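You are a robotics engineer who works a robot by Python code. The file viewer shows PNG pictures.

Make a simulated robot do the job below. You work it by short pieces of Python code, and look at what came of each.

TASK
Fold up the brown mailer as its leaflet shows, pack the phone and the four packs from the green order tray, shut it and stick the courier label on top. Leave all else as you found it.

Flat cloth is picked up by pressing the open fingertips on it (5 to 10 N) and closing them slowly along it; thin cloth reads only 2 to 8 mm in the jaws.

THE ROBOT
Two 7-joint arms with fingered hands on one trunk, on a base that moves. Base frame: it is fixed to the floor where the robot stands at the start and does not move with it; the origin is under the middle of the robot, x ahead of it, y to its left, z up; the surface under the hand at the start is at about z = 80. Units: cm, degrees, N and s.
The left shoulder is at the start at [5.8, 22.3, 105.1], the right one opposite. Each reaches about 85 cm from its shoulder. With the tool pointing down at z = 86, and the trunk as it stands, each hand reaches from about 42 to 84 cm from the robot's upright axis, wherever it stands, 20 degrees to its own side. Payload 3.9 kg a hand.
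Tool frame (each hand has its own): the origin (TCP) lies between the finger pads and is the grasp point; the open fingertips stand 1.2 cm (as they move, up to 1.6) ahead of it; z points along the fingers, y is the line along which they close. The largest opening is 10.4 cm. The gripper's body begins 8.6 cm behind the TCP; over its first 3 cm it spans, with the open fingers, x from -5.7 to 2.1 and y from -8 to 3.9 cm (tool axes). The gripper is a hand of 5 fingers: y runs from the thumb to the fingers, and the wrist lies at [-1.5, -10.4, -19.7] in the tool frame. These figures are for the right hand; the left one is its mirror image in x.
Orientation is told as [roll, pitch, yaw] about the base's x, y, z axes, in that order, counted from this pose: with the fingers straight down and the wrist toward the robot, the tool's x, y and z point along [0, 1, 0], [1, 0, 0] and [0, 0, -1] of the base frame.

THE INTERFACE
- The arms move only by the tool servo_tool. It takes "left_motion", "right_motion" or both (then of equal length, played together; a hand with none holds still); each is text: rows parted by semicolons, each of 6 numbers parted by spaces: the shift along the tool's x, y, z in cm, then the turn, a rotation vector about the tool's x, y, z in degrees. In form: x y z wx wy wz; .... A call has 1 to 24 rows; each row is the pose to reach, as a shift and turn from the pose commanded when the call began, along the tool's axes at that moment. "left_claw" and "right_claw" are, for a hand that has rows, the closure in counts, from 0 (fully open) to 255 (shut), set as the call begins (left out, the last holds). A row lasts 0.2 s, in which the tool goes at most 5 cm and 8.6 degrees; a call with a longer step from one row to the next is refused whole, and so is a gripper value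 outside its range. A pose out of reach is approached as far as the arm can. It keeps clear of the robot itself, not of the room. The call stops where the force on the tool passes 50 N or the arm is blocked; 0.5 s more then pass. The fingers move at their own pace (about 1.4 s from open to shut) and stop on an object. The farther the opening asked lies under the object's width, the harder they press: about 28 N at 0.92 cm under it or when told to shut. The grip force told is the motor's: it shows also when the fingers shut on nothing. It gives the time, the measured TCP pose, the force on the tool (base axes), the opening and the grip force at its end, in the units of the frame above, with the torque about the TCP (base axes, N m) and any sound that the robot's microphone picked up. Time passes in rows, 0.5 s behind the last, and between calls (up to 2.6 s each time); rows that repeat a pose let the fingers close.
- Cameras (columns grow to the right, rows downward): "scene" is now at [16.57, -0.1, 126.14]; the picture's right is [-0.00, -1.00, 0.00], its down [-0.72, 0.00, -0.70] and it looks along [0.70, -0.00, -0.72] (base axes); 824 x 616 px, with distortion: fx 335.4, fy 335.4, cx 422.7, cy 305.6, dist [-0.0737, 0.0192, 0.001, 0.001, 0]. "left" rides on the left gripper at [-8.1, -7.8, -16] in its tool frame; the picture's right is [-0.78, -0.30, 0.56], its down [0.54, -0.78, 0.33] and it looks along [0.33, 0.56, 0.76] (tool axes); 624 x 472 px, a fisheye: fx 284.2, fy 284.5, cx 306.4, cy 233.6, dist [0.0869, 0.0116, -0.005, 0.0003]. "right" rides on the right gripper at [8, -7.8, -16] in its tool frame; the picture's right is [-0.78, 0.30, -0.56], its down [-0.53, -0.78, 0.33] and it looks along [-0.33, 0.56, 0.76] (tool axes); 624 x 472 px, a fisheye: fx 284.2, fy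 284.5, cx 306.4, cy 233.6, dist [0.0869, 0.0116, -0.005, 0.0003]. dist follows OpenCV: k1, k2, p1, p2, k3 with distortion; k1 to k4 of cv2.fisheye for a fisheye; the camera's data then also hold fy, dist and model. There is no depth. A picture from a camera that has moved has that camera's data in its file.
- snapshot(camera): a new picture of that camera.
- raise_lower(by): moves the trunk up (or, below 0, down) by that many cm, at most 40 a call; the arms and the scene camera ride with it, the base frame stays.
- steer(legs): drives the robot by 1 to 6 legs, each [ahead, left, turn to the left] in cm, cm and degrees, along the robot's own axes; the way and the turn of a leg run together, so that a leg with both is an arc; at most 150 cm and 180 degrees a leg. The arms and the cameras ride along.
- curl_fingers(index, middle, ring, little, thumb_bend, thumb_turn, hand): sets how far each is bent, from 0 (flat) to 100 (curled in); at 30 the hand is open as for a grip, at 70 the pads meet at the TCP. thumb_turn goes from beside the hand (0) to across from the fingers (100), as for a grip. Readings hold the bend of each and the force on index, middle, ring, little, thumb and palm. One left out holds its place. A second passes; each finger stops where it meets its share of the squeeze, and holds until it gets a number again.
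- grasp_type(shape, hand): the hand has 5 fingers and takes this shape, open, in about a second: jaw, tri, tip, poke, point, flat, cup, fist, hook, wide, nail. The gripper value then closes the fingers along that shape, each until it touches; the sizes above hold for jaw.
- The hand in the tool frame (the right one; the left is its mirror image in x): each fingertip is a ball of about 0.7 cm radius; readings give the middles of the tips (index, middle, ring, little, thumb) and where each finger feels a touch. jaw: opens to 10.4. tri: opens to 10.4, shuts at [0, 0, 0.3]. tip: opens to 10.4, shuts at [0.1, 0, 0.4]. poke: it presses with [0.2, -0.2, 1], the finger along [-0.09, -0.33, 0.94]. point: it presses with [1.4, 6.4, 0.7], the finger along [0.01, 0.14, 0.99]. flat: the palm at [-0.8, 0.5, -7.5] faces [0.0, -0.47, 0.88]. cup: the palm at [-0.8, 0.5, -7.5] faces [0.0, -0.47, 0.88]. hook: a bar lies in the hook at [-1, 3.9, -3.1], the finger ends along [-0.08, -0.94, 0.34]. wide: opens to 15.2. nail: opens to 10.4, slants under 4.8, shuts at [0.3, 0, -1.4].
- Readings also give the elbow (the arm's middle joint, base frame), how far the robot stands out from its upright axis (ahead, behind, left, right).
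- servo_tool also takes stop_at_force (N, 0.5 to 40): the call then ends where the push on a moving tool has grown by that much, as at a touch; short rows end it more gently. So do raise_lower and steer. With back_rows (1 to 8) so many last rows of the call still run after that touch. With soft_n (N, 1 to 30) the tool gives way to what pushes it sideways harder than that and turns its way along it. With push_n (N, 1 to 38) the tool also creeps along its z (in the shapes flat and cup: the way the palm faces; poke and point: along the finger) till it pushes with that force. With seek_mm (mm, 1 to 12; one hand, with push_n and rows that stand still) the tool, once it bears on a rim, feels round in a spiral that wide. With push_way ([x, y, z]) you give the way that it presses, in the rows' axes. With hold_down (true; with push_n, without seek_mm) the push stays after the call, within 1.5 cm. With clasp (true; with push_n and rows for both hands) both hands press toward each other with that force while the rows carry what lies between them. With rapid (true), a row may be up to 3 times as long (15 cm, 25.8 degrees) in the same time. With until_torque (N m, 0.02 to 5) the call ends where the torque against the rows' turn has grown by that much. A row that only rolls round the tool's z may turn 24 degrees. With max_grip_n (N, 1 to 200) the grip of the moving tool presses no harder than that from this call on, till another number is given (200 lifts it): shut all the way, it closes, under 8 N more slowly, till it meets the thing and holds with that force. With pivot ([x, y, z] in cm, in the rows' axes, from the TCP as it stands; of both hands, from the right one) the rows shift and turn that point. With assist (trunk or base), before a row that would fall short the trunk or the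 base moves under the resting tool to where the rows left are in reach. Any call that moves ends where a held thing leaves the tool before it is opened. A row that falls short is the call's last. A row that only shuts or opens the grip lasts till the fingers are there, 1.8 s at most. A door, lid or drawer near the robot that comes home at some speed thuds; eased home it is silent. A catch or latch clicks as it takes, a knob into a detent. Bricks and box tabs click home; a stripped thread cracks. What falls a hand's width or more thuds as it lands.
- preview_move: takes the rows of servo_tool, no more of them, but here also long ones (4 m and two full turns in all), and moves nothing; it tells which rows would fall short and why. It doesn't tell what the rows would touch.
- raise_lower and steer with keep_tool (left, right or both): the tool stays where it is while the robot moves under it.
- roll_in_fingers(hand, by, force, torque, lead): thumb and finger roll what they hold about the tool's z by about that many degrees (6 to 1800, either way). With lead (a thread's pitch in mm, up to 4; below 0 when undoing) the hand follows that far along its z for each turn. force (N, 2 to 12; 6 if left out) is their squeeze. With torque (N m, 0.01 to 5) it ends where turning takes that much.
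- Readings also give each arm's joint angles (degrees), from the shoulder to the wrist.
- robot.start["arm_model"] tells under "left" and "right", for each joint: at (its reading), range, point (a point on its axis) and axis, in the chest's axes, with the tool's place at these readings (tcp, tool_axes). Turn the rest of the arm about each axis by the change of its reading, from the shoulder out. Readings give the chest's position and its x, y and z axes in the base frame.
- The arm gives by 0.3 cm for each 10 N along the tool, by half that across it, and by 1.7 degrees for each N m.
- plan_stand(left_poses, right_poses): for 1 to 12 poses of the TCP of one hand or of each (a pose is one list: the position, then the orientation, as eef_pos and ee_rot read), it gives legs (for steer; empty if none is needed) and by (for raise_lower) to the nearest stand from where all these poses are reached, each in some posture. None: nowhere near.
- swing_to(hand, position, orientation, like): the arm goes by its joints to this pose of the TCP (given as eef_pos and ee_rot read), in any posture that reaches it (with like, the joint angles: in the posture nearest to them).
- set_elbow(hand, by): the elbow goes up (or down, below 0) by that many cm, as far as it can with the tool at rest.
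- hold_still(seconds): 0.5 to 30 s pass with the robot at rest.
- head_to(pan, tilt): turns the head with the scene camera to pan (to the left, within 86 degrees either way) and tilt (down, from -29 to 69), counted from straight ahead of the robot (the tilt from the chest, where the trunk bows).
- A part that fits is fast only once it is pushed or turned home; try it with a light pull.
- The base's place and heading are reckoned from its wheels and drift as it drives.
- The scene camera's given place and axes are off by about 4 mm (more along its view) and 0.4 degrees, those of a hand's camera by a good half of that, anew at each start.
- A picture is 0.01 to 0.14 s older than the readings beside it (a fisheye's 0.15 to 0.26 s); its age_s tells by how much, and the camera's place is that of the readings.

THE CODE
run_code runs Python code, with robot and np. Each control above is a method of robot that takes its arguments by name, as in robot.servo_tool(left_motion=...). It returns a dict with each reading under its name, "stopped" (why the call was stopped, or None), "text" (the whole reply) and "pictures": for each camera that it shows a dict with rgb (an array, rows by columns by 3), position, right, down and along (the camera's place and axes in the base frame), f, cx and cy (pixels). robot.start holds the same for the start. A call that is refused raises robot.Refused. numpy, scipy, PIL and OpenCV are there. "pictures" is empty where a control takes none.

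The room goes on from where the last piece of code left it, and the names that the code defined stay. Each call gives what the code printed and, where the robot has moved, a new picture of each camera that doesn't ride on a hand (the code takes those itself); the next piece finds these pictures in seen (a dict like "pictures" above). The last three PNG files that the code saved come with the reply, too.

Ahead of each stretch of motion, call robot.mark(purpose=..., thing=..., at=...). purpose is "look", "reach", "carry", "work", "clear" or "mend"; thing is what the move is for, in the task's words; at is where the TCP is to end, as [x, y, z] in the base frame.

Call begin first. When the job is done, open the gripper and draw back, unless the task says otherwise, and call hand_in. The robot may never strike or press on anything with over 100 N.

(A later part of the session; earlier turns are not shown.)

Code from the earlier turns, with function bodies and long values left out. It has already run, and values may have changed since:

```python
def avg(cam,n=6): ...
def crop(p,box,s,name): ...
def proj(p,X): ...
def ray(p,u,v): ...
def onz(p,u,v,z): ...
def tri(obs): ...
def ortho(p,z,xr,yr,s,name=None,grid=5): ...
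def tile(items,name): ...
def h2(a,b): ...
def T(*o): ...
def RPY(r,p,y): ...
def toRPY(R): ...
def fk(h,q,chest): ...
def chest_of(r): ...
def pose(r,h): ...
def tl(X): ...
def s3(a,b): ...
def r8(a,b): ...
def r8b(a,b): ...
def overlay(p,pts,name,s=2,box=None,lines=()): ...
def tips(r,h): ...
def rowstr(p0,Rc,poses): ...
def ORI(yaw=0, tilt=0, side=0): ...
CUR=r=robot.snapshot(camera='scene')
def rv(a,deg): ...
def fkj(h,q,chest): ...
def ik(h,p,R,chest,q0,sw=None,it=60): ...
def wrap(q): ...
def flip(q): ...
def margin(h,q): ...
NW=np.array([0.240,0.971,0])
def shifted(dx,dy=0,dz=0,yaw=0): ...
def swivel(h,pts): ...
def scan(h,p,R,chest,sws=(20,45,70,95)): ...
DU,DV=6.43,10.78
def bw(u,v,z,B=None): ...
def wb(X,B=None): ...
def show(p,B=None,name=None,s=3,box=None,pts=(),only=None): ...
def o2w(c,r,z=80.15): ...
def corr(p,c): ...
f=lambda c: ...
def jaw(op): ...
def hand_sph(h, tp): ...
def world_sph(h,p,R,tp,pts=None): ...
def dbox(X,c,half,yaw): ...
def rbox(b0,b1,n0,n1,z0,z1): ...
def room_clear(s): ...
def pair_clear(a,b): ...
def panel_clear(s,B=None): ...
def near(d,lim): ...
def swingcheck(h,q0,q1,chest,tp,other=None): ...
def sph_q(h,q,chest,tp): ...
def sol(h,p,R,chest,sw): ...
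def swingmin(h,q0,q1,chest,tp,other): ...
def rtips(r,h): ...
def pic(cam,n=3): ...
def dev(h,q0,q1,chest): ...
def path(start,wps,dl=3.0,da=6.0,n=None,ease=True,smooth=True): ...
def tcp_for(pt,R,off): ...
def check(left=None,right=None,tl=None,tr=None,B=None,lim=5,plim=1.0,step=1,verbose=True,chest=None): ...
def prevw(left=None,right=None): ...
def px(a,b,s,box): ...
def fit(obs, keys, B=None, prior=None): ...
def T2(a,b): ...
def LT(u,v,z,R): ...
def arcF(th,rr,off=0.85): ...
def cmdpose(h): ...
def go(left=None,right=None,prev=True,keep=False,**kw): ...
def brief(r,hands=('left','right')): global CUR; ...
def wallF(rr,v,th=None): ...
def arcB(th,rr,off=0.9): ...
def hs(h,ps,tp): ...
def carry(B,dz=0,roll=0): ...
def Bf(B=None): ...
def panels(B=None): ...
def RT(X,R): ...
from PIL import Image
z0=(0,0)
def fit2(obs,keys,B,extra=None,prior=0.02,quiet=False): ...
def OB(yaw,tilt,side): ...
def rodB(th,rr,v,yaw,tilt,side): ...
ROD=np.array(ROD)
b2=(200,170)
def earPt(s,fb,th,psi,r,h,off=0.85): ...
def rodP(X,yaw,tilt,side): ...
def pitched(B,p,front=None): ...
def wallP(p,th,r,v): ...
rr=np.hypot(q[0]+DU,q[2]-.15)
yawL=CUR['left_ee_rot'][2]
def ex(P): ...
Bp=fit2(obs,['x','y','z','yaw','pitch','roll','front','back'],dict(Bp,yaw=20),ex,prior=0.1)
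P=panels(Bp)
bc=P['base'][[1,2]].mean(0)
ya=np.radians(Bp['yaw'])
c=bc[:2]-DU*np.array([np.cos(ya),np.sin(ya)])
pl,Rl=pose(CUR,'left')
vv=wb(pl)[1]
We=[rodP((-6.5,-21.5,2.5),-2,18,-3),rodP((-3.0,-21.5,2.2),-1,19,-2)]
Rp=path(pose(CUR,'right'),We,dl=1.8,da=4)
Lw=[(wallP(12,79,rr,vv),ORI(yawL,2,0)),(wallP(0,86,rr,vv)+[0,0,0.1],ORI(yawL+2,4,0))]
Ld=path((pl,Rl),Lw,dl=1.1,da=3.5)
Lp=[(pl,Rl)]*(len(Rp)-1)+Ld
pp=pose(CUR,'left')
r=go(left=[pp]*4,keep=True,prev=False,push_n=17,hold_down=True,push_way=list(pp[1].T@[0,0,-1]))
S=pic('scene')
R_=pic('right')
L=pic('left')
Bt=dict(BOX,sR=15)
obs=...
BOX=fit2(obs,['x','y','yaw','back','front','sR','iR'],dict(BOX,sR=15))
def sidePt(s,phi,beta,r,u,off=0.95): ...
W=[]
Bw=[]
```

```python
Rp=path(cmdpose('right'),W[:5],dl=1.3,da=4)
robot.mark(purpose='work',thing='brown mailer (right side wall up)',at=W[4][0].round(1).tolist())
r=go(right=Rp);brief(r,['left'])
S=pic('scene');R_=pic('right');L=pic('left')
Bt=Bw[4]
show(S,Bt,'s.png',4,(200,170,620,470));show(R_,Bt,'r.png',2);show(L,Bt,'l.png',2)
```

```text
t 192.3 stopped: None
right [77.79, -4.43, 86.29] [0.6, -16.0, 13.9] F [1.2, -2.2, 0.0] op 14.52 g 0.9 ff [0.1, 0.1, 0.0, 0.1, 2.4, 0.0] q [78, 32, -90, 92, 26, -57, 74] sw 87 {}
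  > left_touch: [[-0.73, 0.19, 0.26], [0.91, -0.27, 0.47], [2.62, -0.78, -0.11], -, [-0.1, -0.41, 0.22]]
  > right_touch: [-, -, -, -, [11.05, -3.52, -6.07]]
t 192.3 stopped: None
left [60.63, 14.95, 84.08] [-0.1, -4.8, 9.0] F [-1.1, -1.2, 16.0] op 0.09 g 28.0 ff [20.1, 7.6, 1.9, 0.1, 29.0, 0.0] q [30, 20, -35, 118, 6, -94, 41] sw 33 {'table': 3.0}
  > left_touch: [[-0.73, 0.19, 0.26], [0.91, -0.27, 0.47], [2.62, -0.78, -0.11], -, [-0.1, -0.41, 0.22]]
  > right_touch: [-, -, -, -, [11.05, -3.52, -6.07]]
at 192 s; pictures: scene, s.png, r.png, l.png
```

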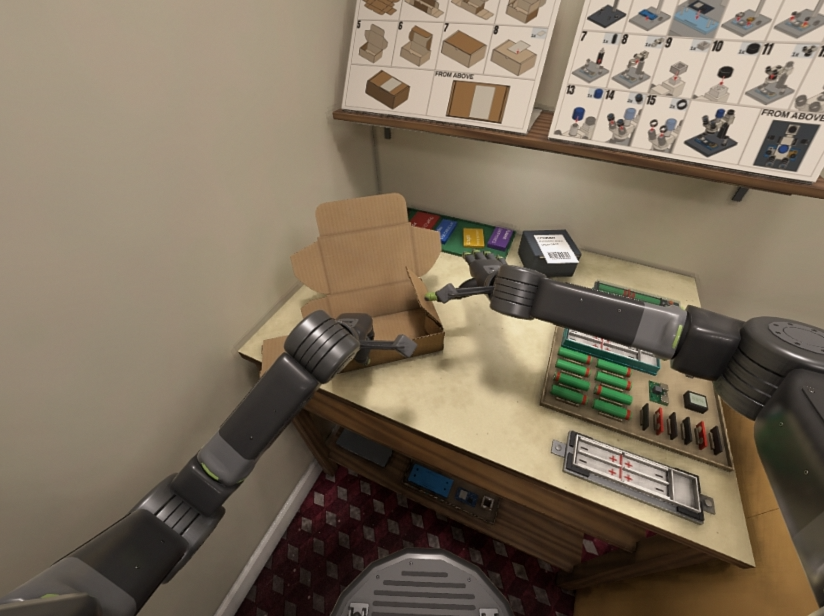

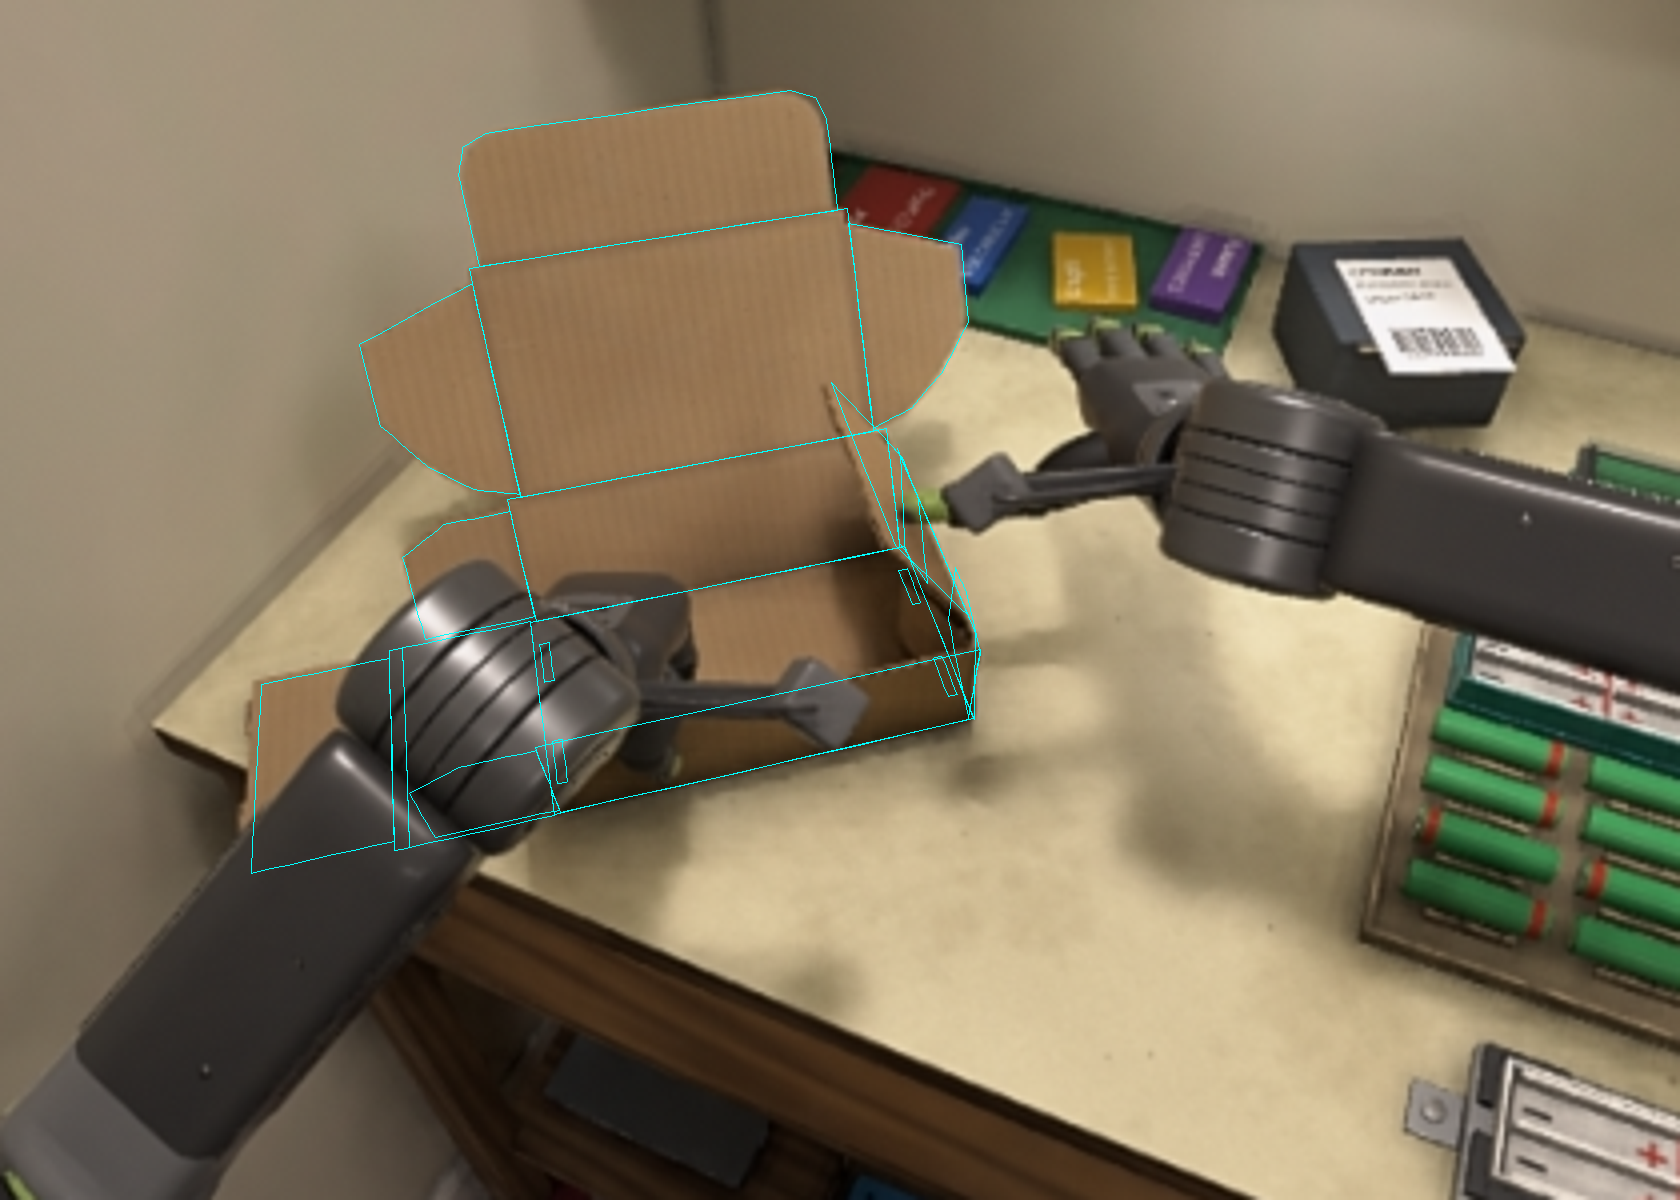

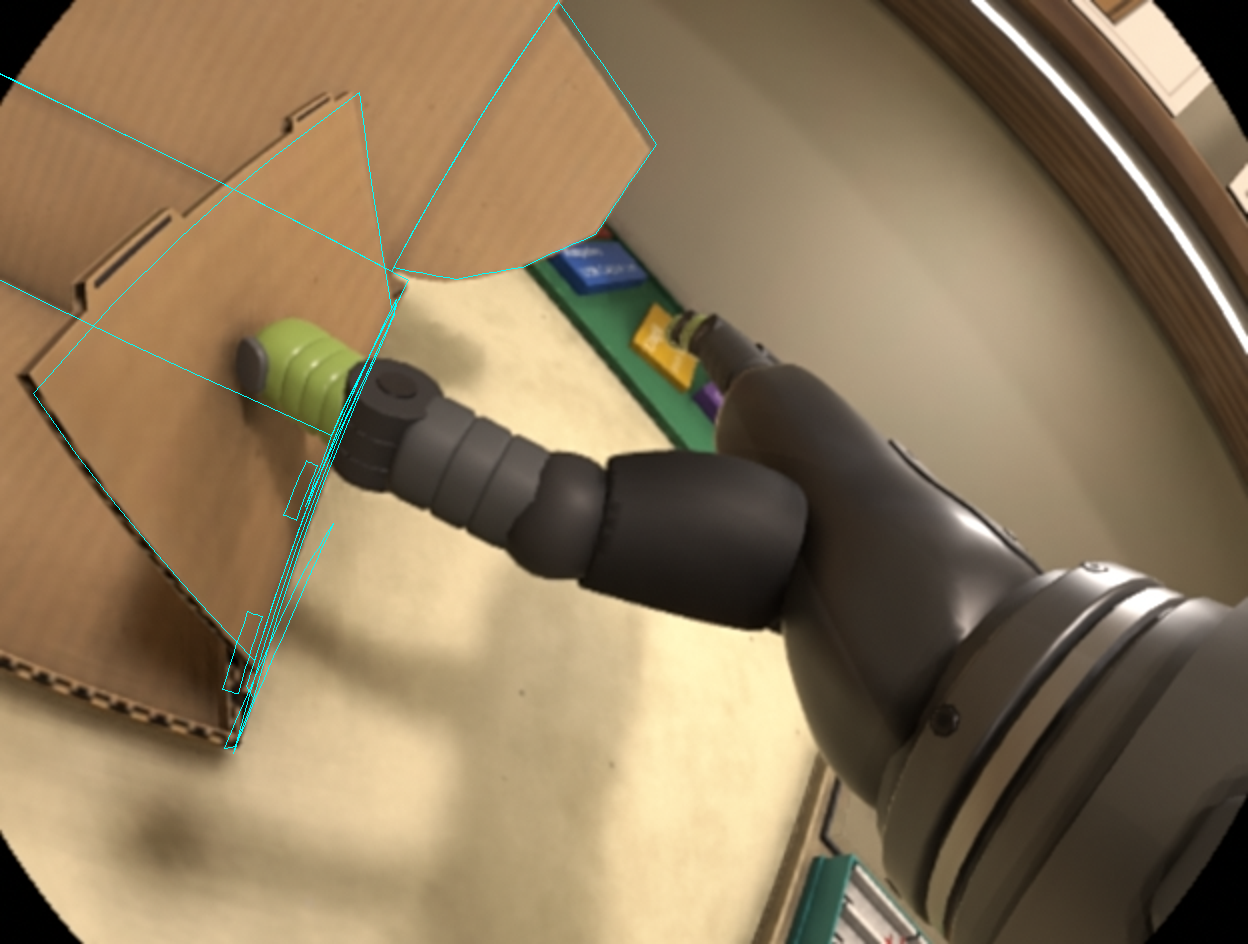

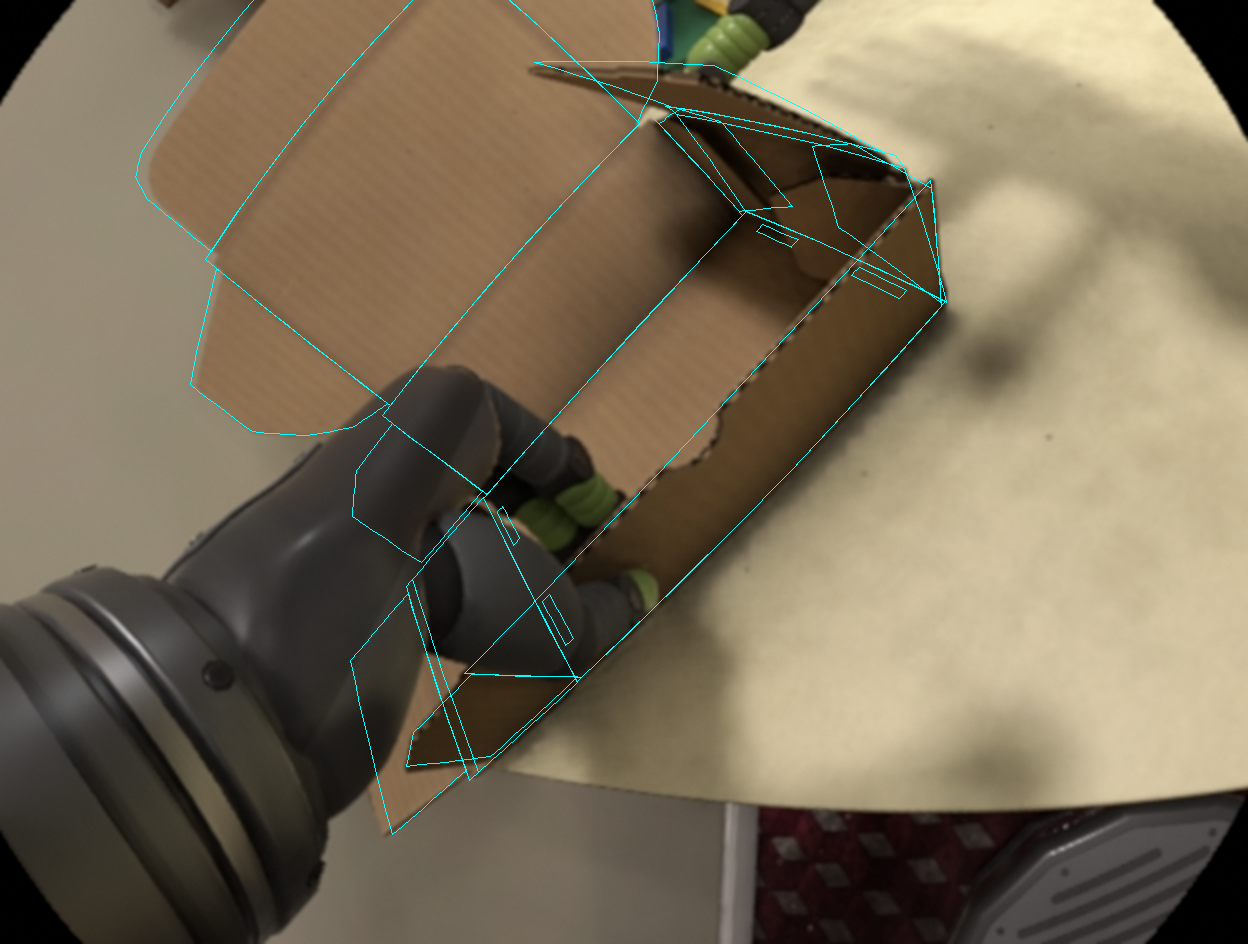

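```python
L=pic('left',8);R_=pic('right',8)
def zoom(p,box,s,g=1.0):
    im=Image.fromarray(np.clip(255*(p['rgb']/255.)**g,0,255).astype(np.uint8)).crop(box);return im.resize((int(im.width*s),int(im.height*s)),Image.BICUBIC)
zoom(L,(300,20,490,170),8,0.55).save('l.png');zoom(R_,(70,290,170,390),10,0.6).save('r.png');zoom(R_,(160,110,240,190),10,0.8).save('s.png')
```

```text
at 192 s; pictures: l.png, r.png, s.png
```

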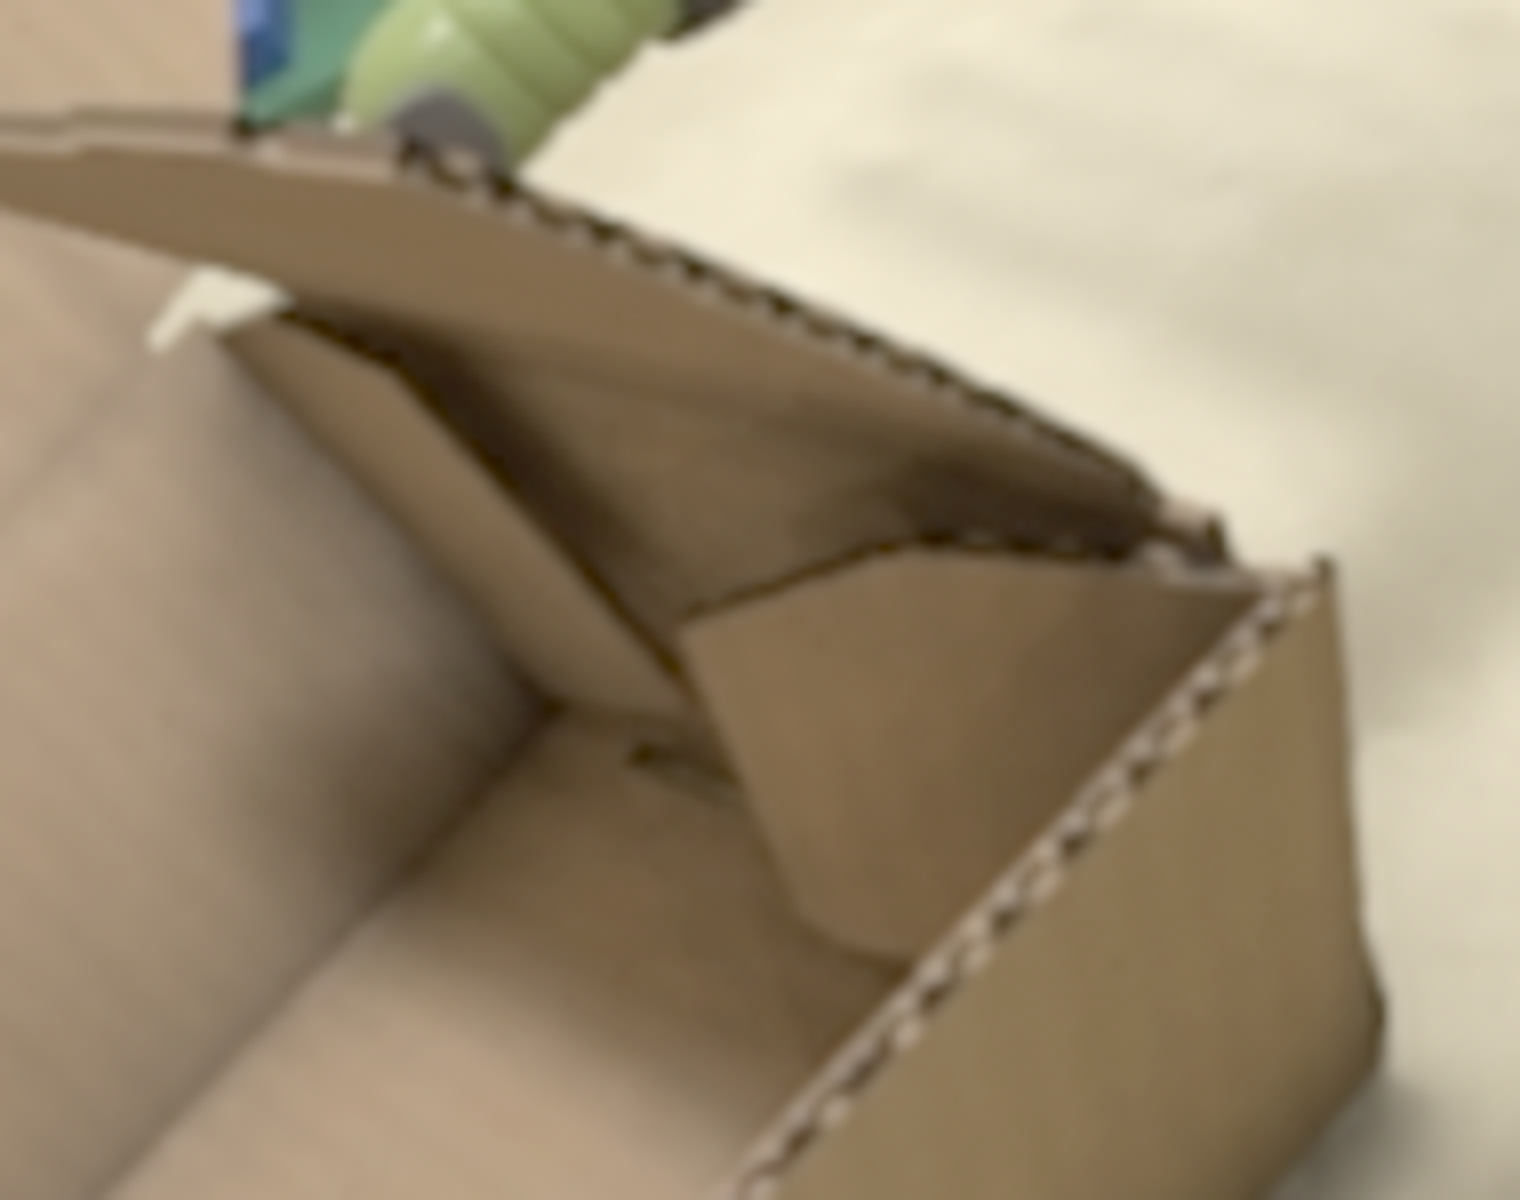

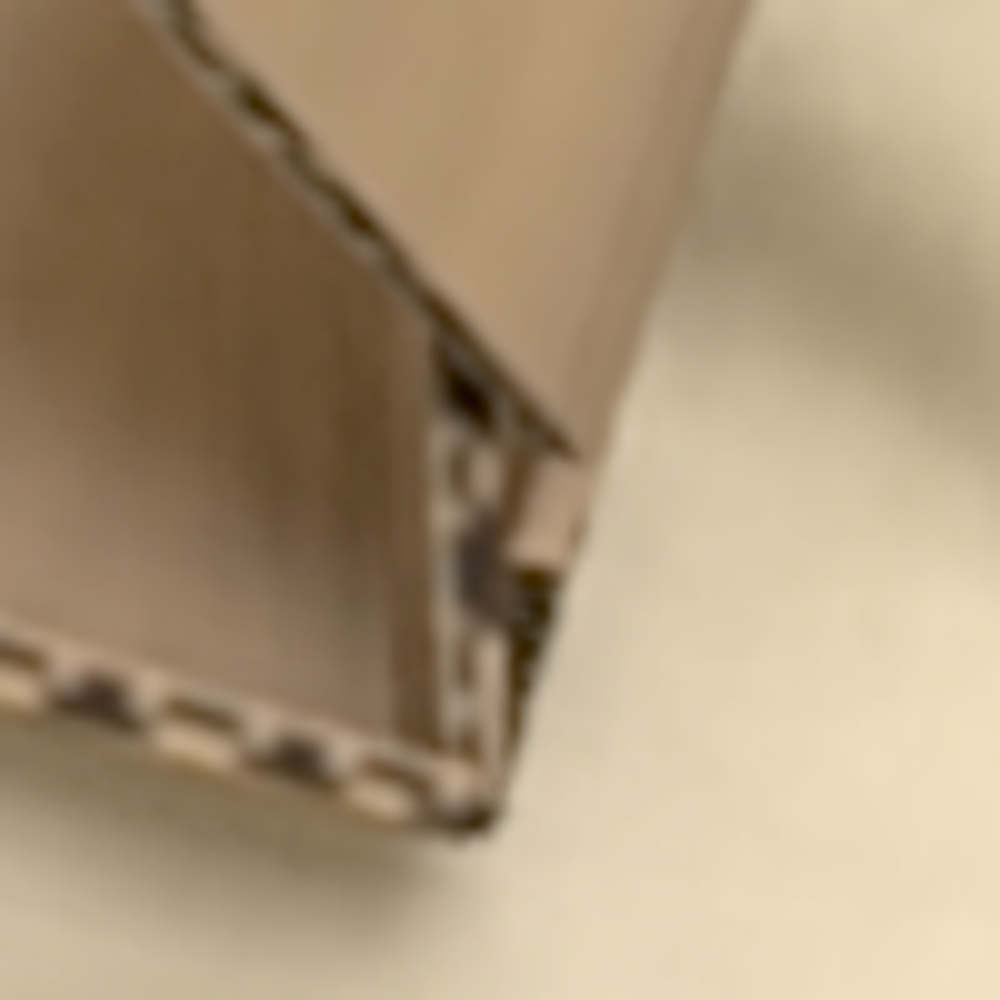

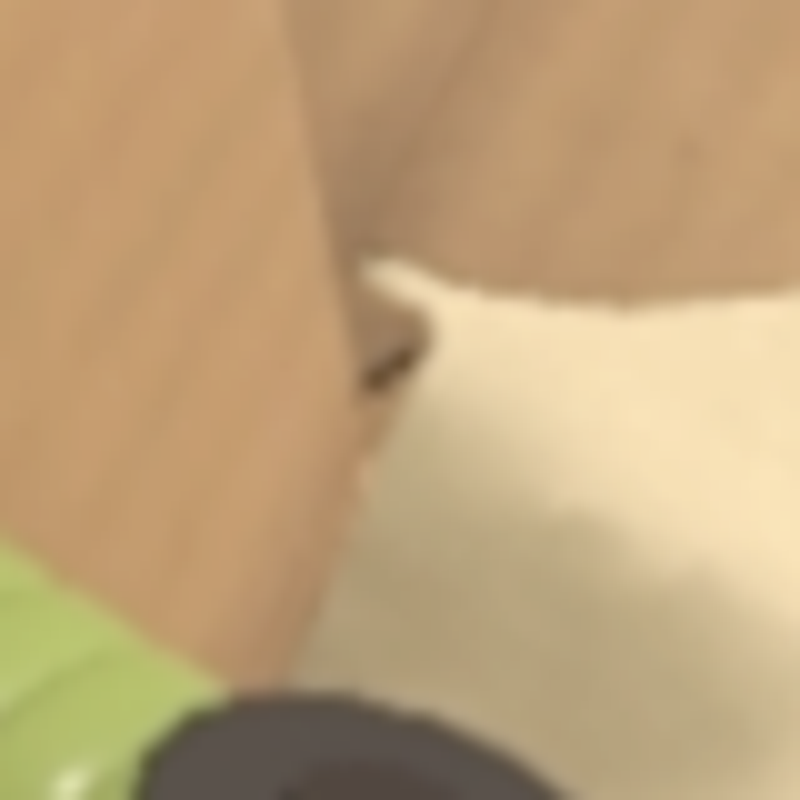

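```python
obs=[(R_,px(24,374,2,z0),'iR',3),(R_,px(355,94,2,z0),'iR',2),(R_,px(545,575,10,(70,290)),'sR',3),(L,px(1215,520,8,(300,20)),'sR',3),(L,px(529,70,2,z0),'iR',2),(L,px(410,160,8,(300,20)),'iR',3),
(L,px(680,628,8,(300,20)),'efR',2),(L,px(905,550,8,(300,20)),'efR',3),(L,px(392,372,8,(300,20)),'ebR',2),(L,px(1320,575,8,(300,20)),'front',3),(R_,px(475,815,10,(70,290)),'front',3),(L,px(192,388,2,z0),'wingL',4),(L,px(386,834,2,z0),'iL',3),(R_,px(655,146,2,z0),'wingR',4),(S,px(256,680,4,b2),'iL',2)]
Bt=fit2(obs,['x','y','yaw','back','front','sR','iR','efR','ebR'],dict(BOX,sR=95,iR=28,efR=105,ebR=105))
```

```text
{'x': 69.11, 'y': 13.54, 'yaw': 25.16, 'back': 66.27, 'front': 80.1, 'sR': 92.49, 'iR': 31.11, 'efR': 110.31, 'ebR': 99.13} res [[-0.7, 2.3], [-1.2, -1.9], [0.5, -3.0], [-2.6, -0.3], [0.7, -0.8], [0.5, -1.8], [-0.7, -0.2], [-1.2, -0.5], [1.0, 1.1], [-0.4, -0.7], [-0.5, 0.8], [0.4, -3.5], [2.3, -1.9], [-0.4, -1.0], [1.4, 0.1]]
at 192 s; pictures: none, as the robot has not moved
```

```python
BOX.update(x=Bt['x'],y=Bt['y'],yaw=Bt['yaw'],front=80,back=66.5)
GRIP=np.array([[0.6,-2.3,-2.5],[-1.1,9.3,-1.1],[-3.1,8.9,-1.6],[-5.1,7.2,-3],[0,-8.8,-1]])
def TP(X,yaw,tilt,side): return (bw(*X),OB(yaw,tilt,side))
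Wa=[rodP(sidePt(-1,92,62,11.8,-2),-12,16,0)]
Wb=[rodP((-2,-11,12.3),-11,14,6),rodP((-2,-19.5,12.5),-8,9,22)]
Brest=dict(BOX,sR=47,iR=33,efR=84,ebR=69)
check(right=Wa+Wb,tr=ROD,B=Brest,lim=3,plim=1.0);print([wb(p).round(1) for p,R in Wa+Wb])
Wc=[Wb[-1],TP((1.5,-19.5,5.0),-5,4,42),TP((0.7,-16,4.8),-3,0,60),TP((0.6,-12.5,4.7),-3,0,60),TP((0.4,-9.65,4.7),-3,0,60)]
check(right=Wc,tr=GRIP,B=[Brest]*3+[dict(Brest,sR=65,ebR=78),dict(Brest,sR=90,ebR=90,efR=90)],lim=3,plim=1.0)
```

```text
0  r:[77.1 -2.4 84.6] {}{'iR': (-1.4, 36)} pair 5.8
1  r:[79.  -5.5 85.6] {}{'iR': (-0.5, 33)} pair 9.9
2  r:[ 82.  -10.5  83.1] {}{} pair 20.7
[array([  0.4, -17.8,   4.6]), array([  0.8, -21.4,   5.6]), array([  1.5, -27.2,   3.1])]
0  r:[ 82.  -10.5  83.1] {'table': 1.9}{} pair 20.7
1  r:[78.8 -3.5 85. ] {}{} pair 20.7
2  r:[76.5 -0.6 84.8] {'table': 1.2}{'pR': (0.8, 29), 'iR': (0.9, 1)} pair 18.6
3  r:[75.   2.5 84.7] {'table': 1.1}{'sR': (-0.3, 1), 'pR': (-0.3, 1), 'iR': (-0.1, 2)} pair 15.2
4  r:[73.6  5.  84.7] {'table': 1.1}{'front': (-0.3, 29), 'back': (0.9, 7), 'efR': (-0.3, 29), 'ebR': (0.9, 3), 'sR': (-0.2, 1), 'pR': (0.1, 1), 'iR': (0.7, 2)} pair 12.5
at 192 s; pictures: none, as the robot has not moved
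```

```python
Wb=[rodP((-2,-11,12.4),-11,14,6),rodP((-2,-19.3,13.8),-8,6,24)]
Ra=path(cmdpose('right'),Wa,dl=1.0);Rb=path(Wa[-1],Wb,dl=2.5,da=5)
robot.mark(purpose='work',thing='brown mailer (crease the right inner wall)',at=Wa[-1][0].round(1).tolist())
r=go(right=Ra+Rb)
robot.mark(purpose='reach',thing='brown mailer (grip across its right end)',at=Wc[-1][0].round(1).tolist())
r=robot.curl_fingers(hand='right',index=100,middle=8,ring=8,little=8,thumb_bend=14,thumb_turn=100);brief(r)
print(CUR['right_fingertips'],CUR['right_bend'])
S=pic('scene');R_=pic('right');L=pic('left')
show(S,Brest,'s.png',4,(200,170,620,470));show(R_,Brest,'r.png',2);show(L,Brest,'l.png',2)
```

```text
t 195.0 stopped: None
right [81.37, -10.16, 83.96] [24.1, -5.7, 16.7] F [0.8, -0.7, -0.9] op 14.63 g 0.0 ff [0.0, 0.0, 0.1, 0.0, 0.0, 0.0] q [77, 38, -89, 70, 84, -29, 29] sw 91 {}
  > left_touch: [[-0.56, 0.2, 0.32], [0.99, -0.37, 0.31], [2.51, -0.88, -0.16], -, [0.04, -0.29, 0.25]]
t 196.4 stopped: None
left [60.63, 14.9, 84.04] [-0.2, -4.8, 8.9] F [-1.27, -1.89, 15.58] op 0.1 g 28.8 ff [20.6, 5.9, 2.5, 0.0, 28.2, 0.1] q [30, 20, -35, 118, 6, -94, 41] sw 33 {'table': 3.0}
right [81.35, -10.13, 83.94] [24.1, -5.6, 16.7] F [0.15, -0.16, 0.28] op 10.85 g 0.4 ff [0.0, 0.0, 0.0, 0.0, 0.2, 0.0] q [77, 38, -90, 70, 84, -29, 29] sw 91 {}
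  > left_touch: [[-0.59, 0.17, 0.31], [0.96, -0.27, 0.23], [2.47, -0.86, -0.16], -, [-0.02, -0.35, 0.17]]
  > right_touch: [-, -, -, -, [3.8, -7.34, -0.81]]
[[1.2, 4.54, 0.32], [-1.02, 9.5, -1.03], [-3.22, 8.92, -1.47], [-5.29, 7.13, -3.14], [4.38, -7.33, -1.23]] [41.0, 8.0, 8.0, 8.0, 16.0, 72.0]
at 197 s; pictures: scene, s.png, r.png, l.png
```

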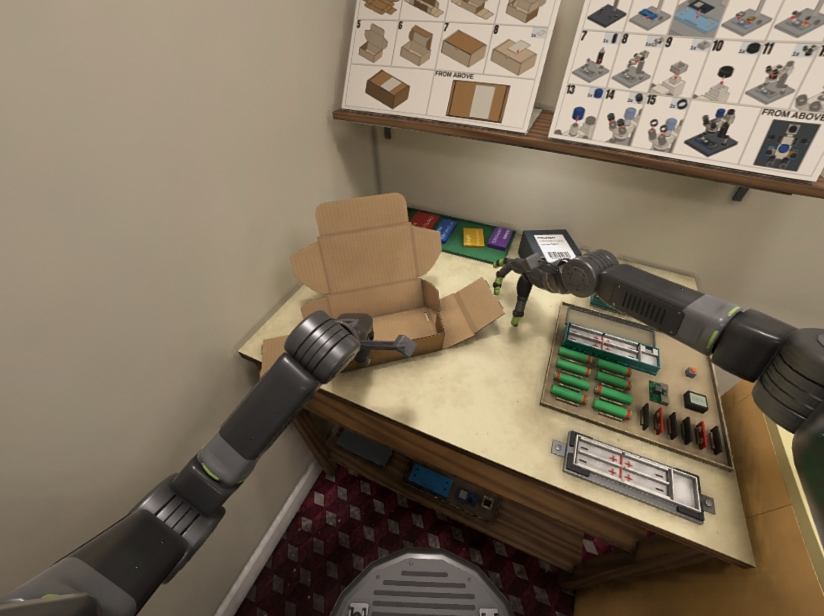

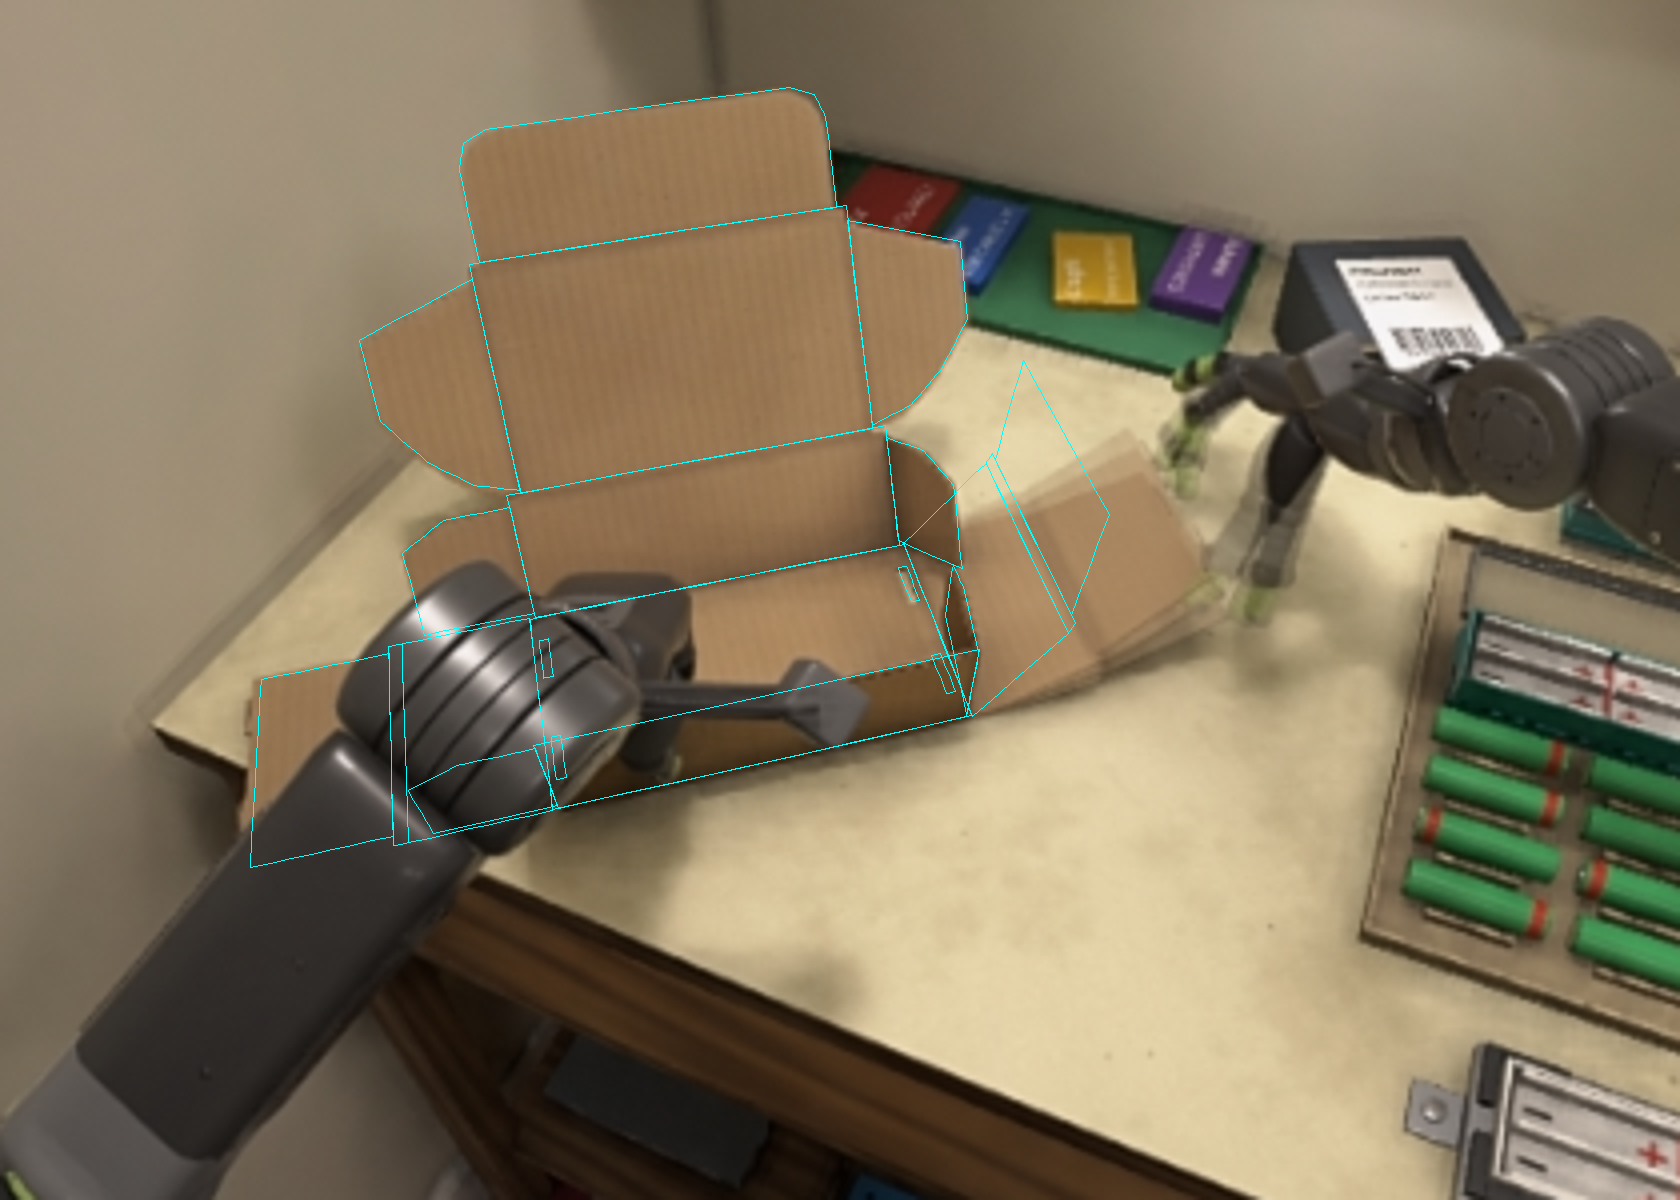

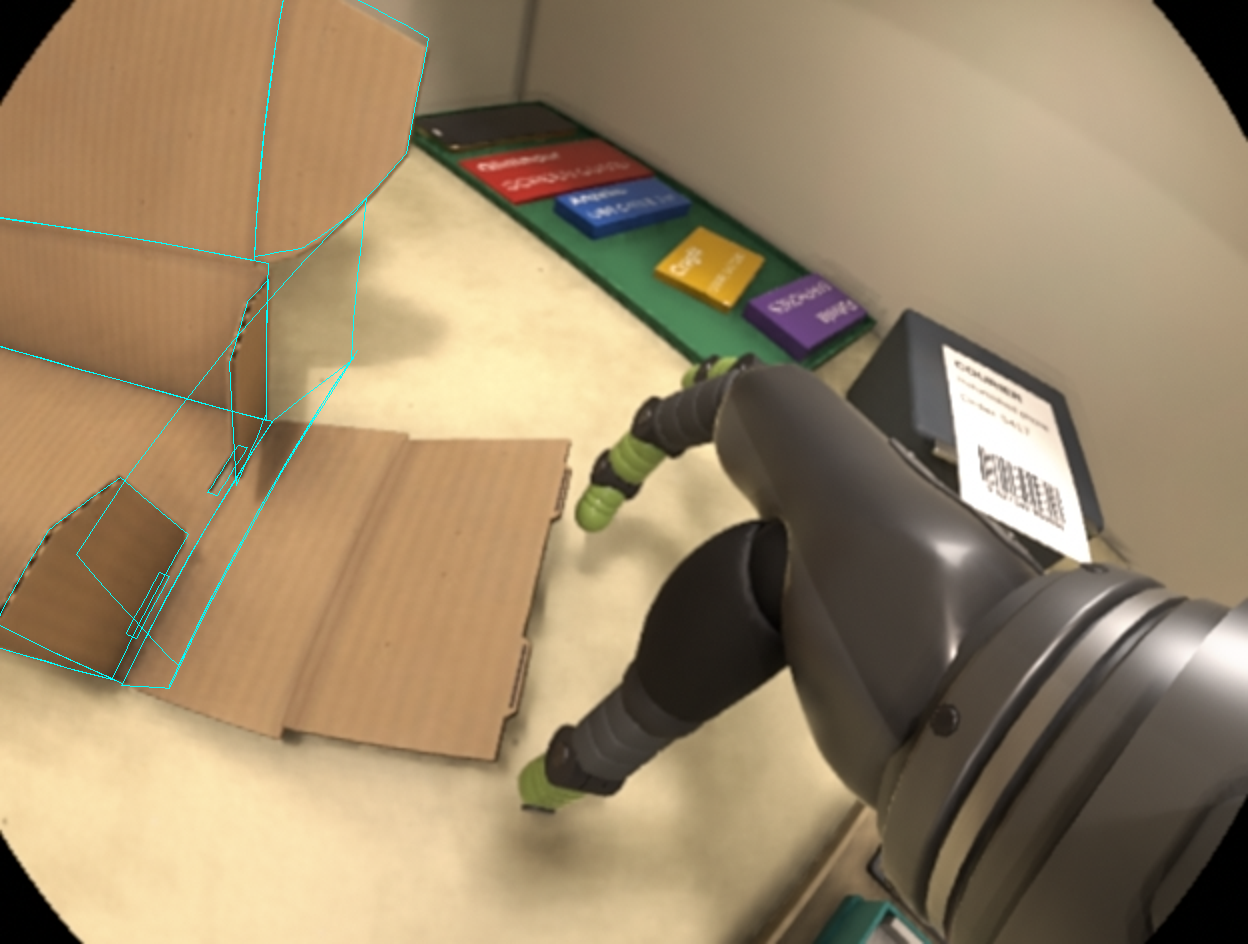

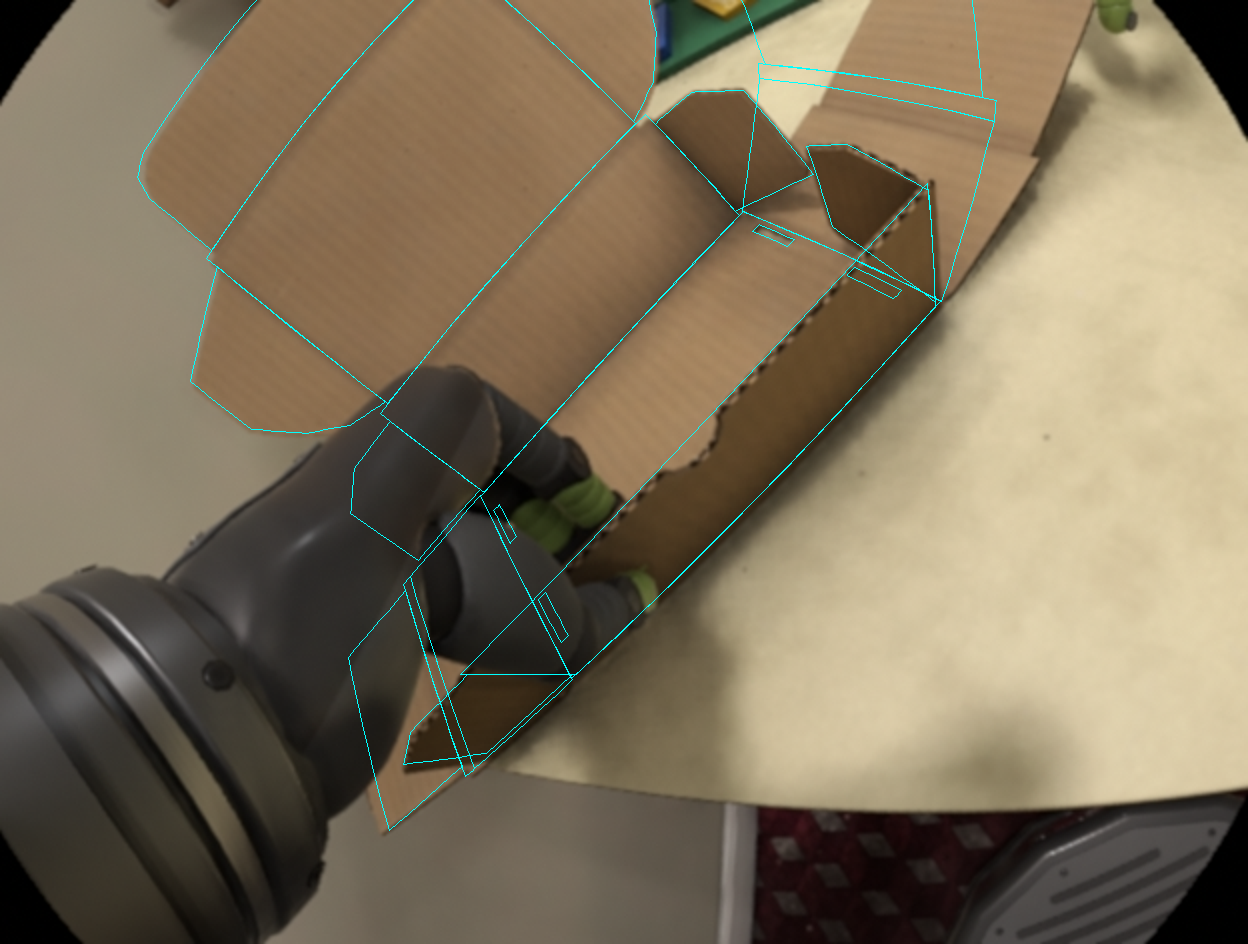

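```python
r=robot.hold_still(seconds=0.5);brief(r,['right']);print(CUR['right_fingertips'],CUR['right_bend'])
S=pic('scene');R_=pic('right');L=pic('left')
Bt=dict(Brest,sR=18,iR=15)
show(S,Bt,'s.png',4,(200,170,620,470));show(R_,Bt,'r.png',2);show(L,Bt,'l.png',2)
```

```text
t 197.6 stopped: None
right [81.35, -10.15, 83.95] [24.1, -5.7, 16.7] F [0.01, 0.02, 0.15] op 4.71 g 0.0 ff [0.0, 0.0, 0.1, 0.0, 0.1, 0.1] q [77, 38, -90, 70, 84, -29, 29] sw 91 {'table': 2.9}
  > left_touch: [[-0.62, 0.17, 0.26], [1.1, -0.37, 0.36], [2.51, -0.82, -0.18], -, [-0.01, -0.35, 0.3]]
[[0.42, -1.15, -1.66], [-1.02, 9.5, -1.03], [-3.22, 8.92, -1.47], [-5.29, 7.13, -3.14], [0.02, -7.22, -0.42]] [81.0, 8.0, 8.0, 8.0, 9.0, 98.0]
at 198 s; pictures: scene, s.png, r.png, l.png
```

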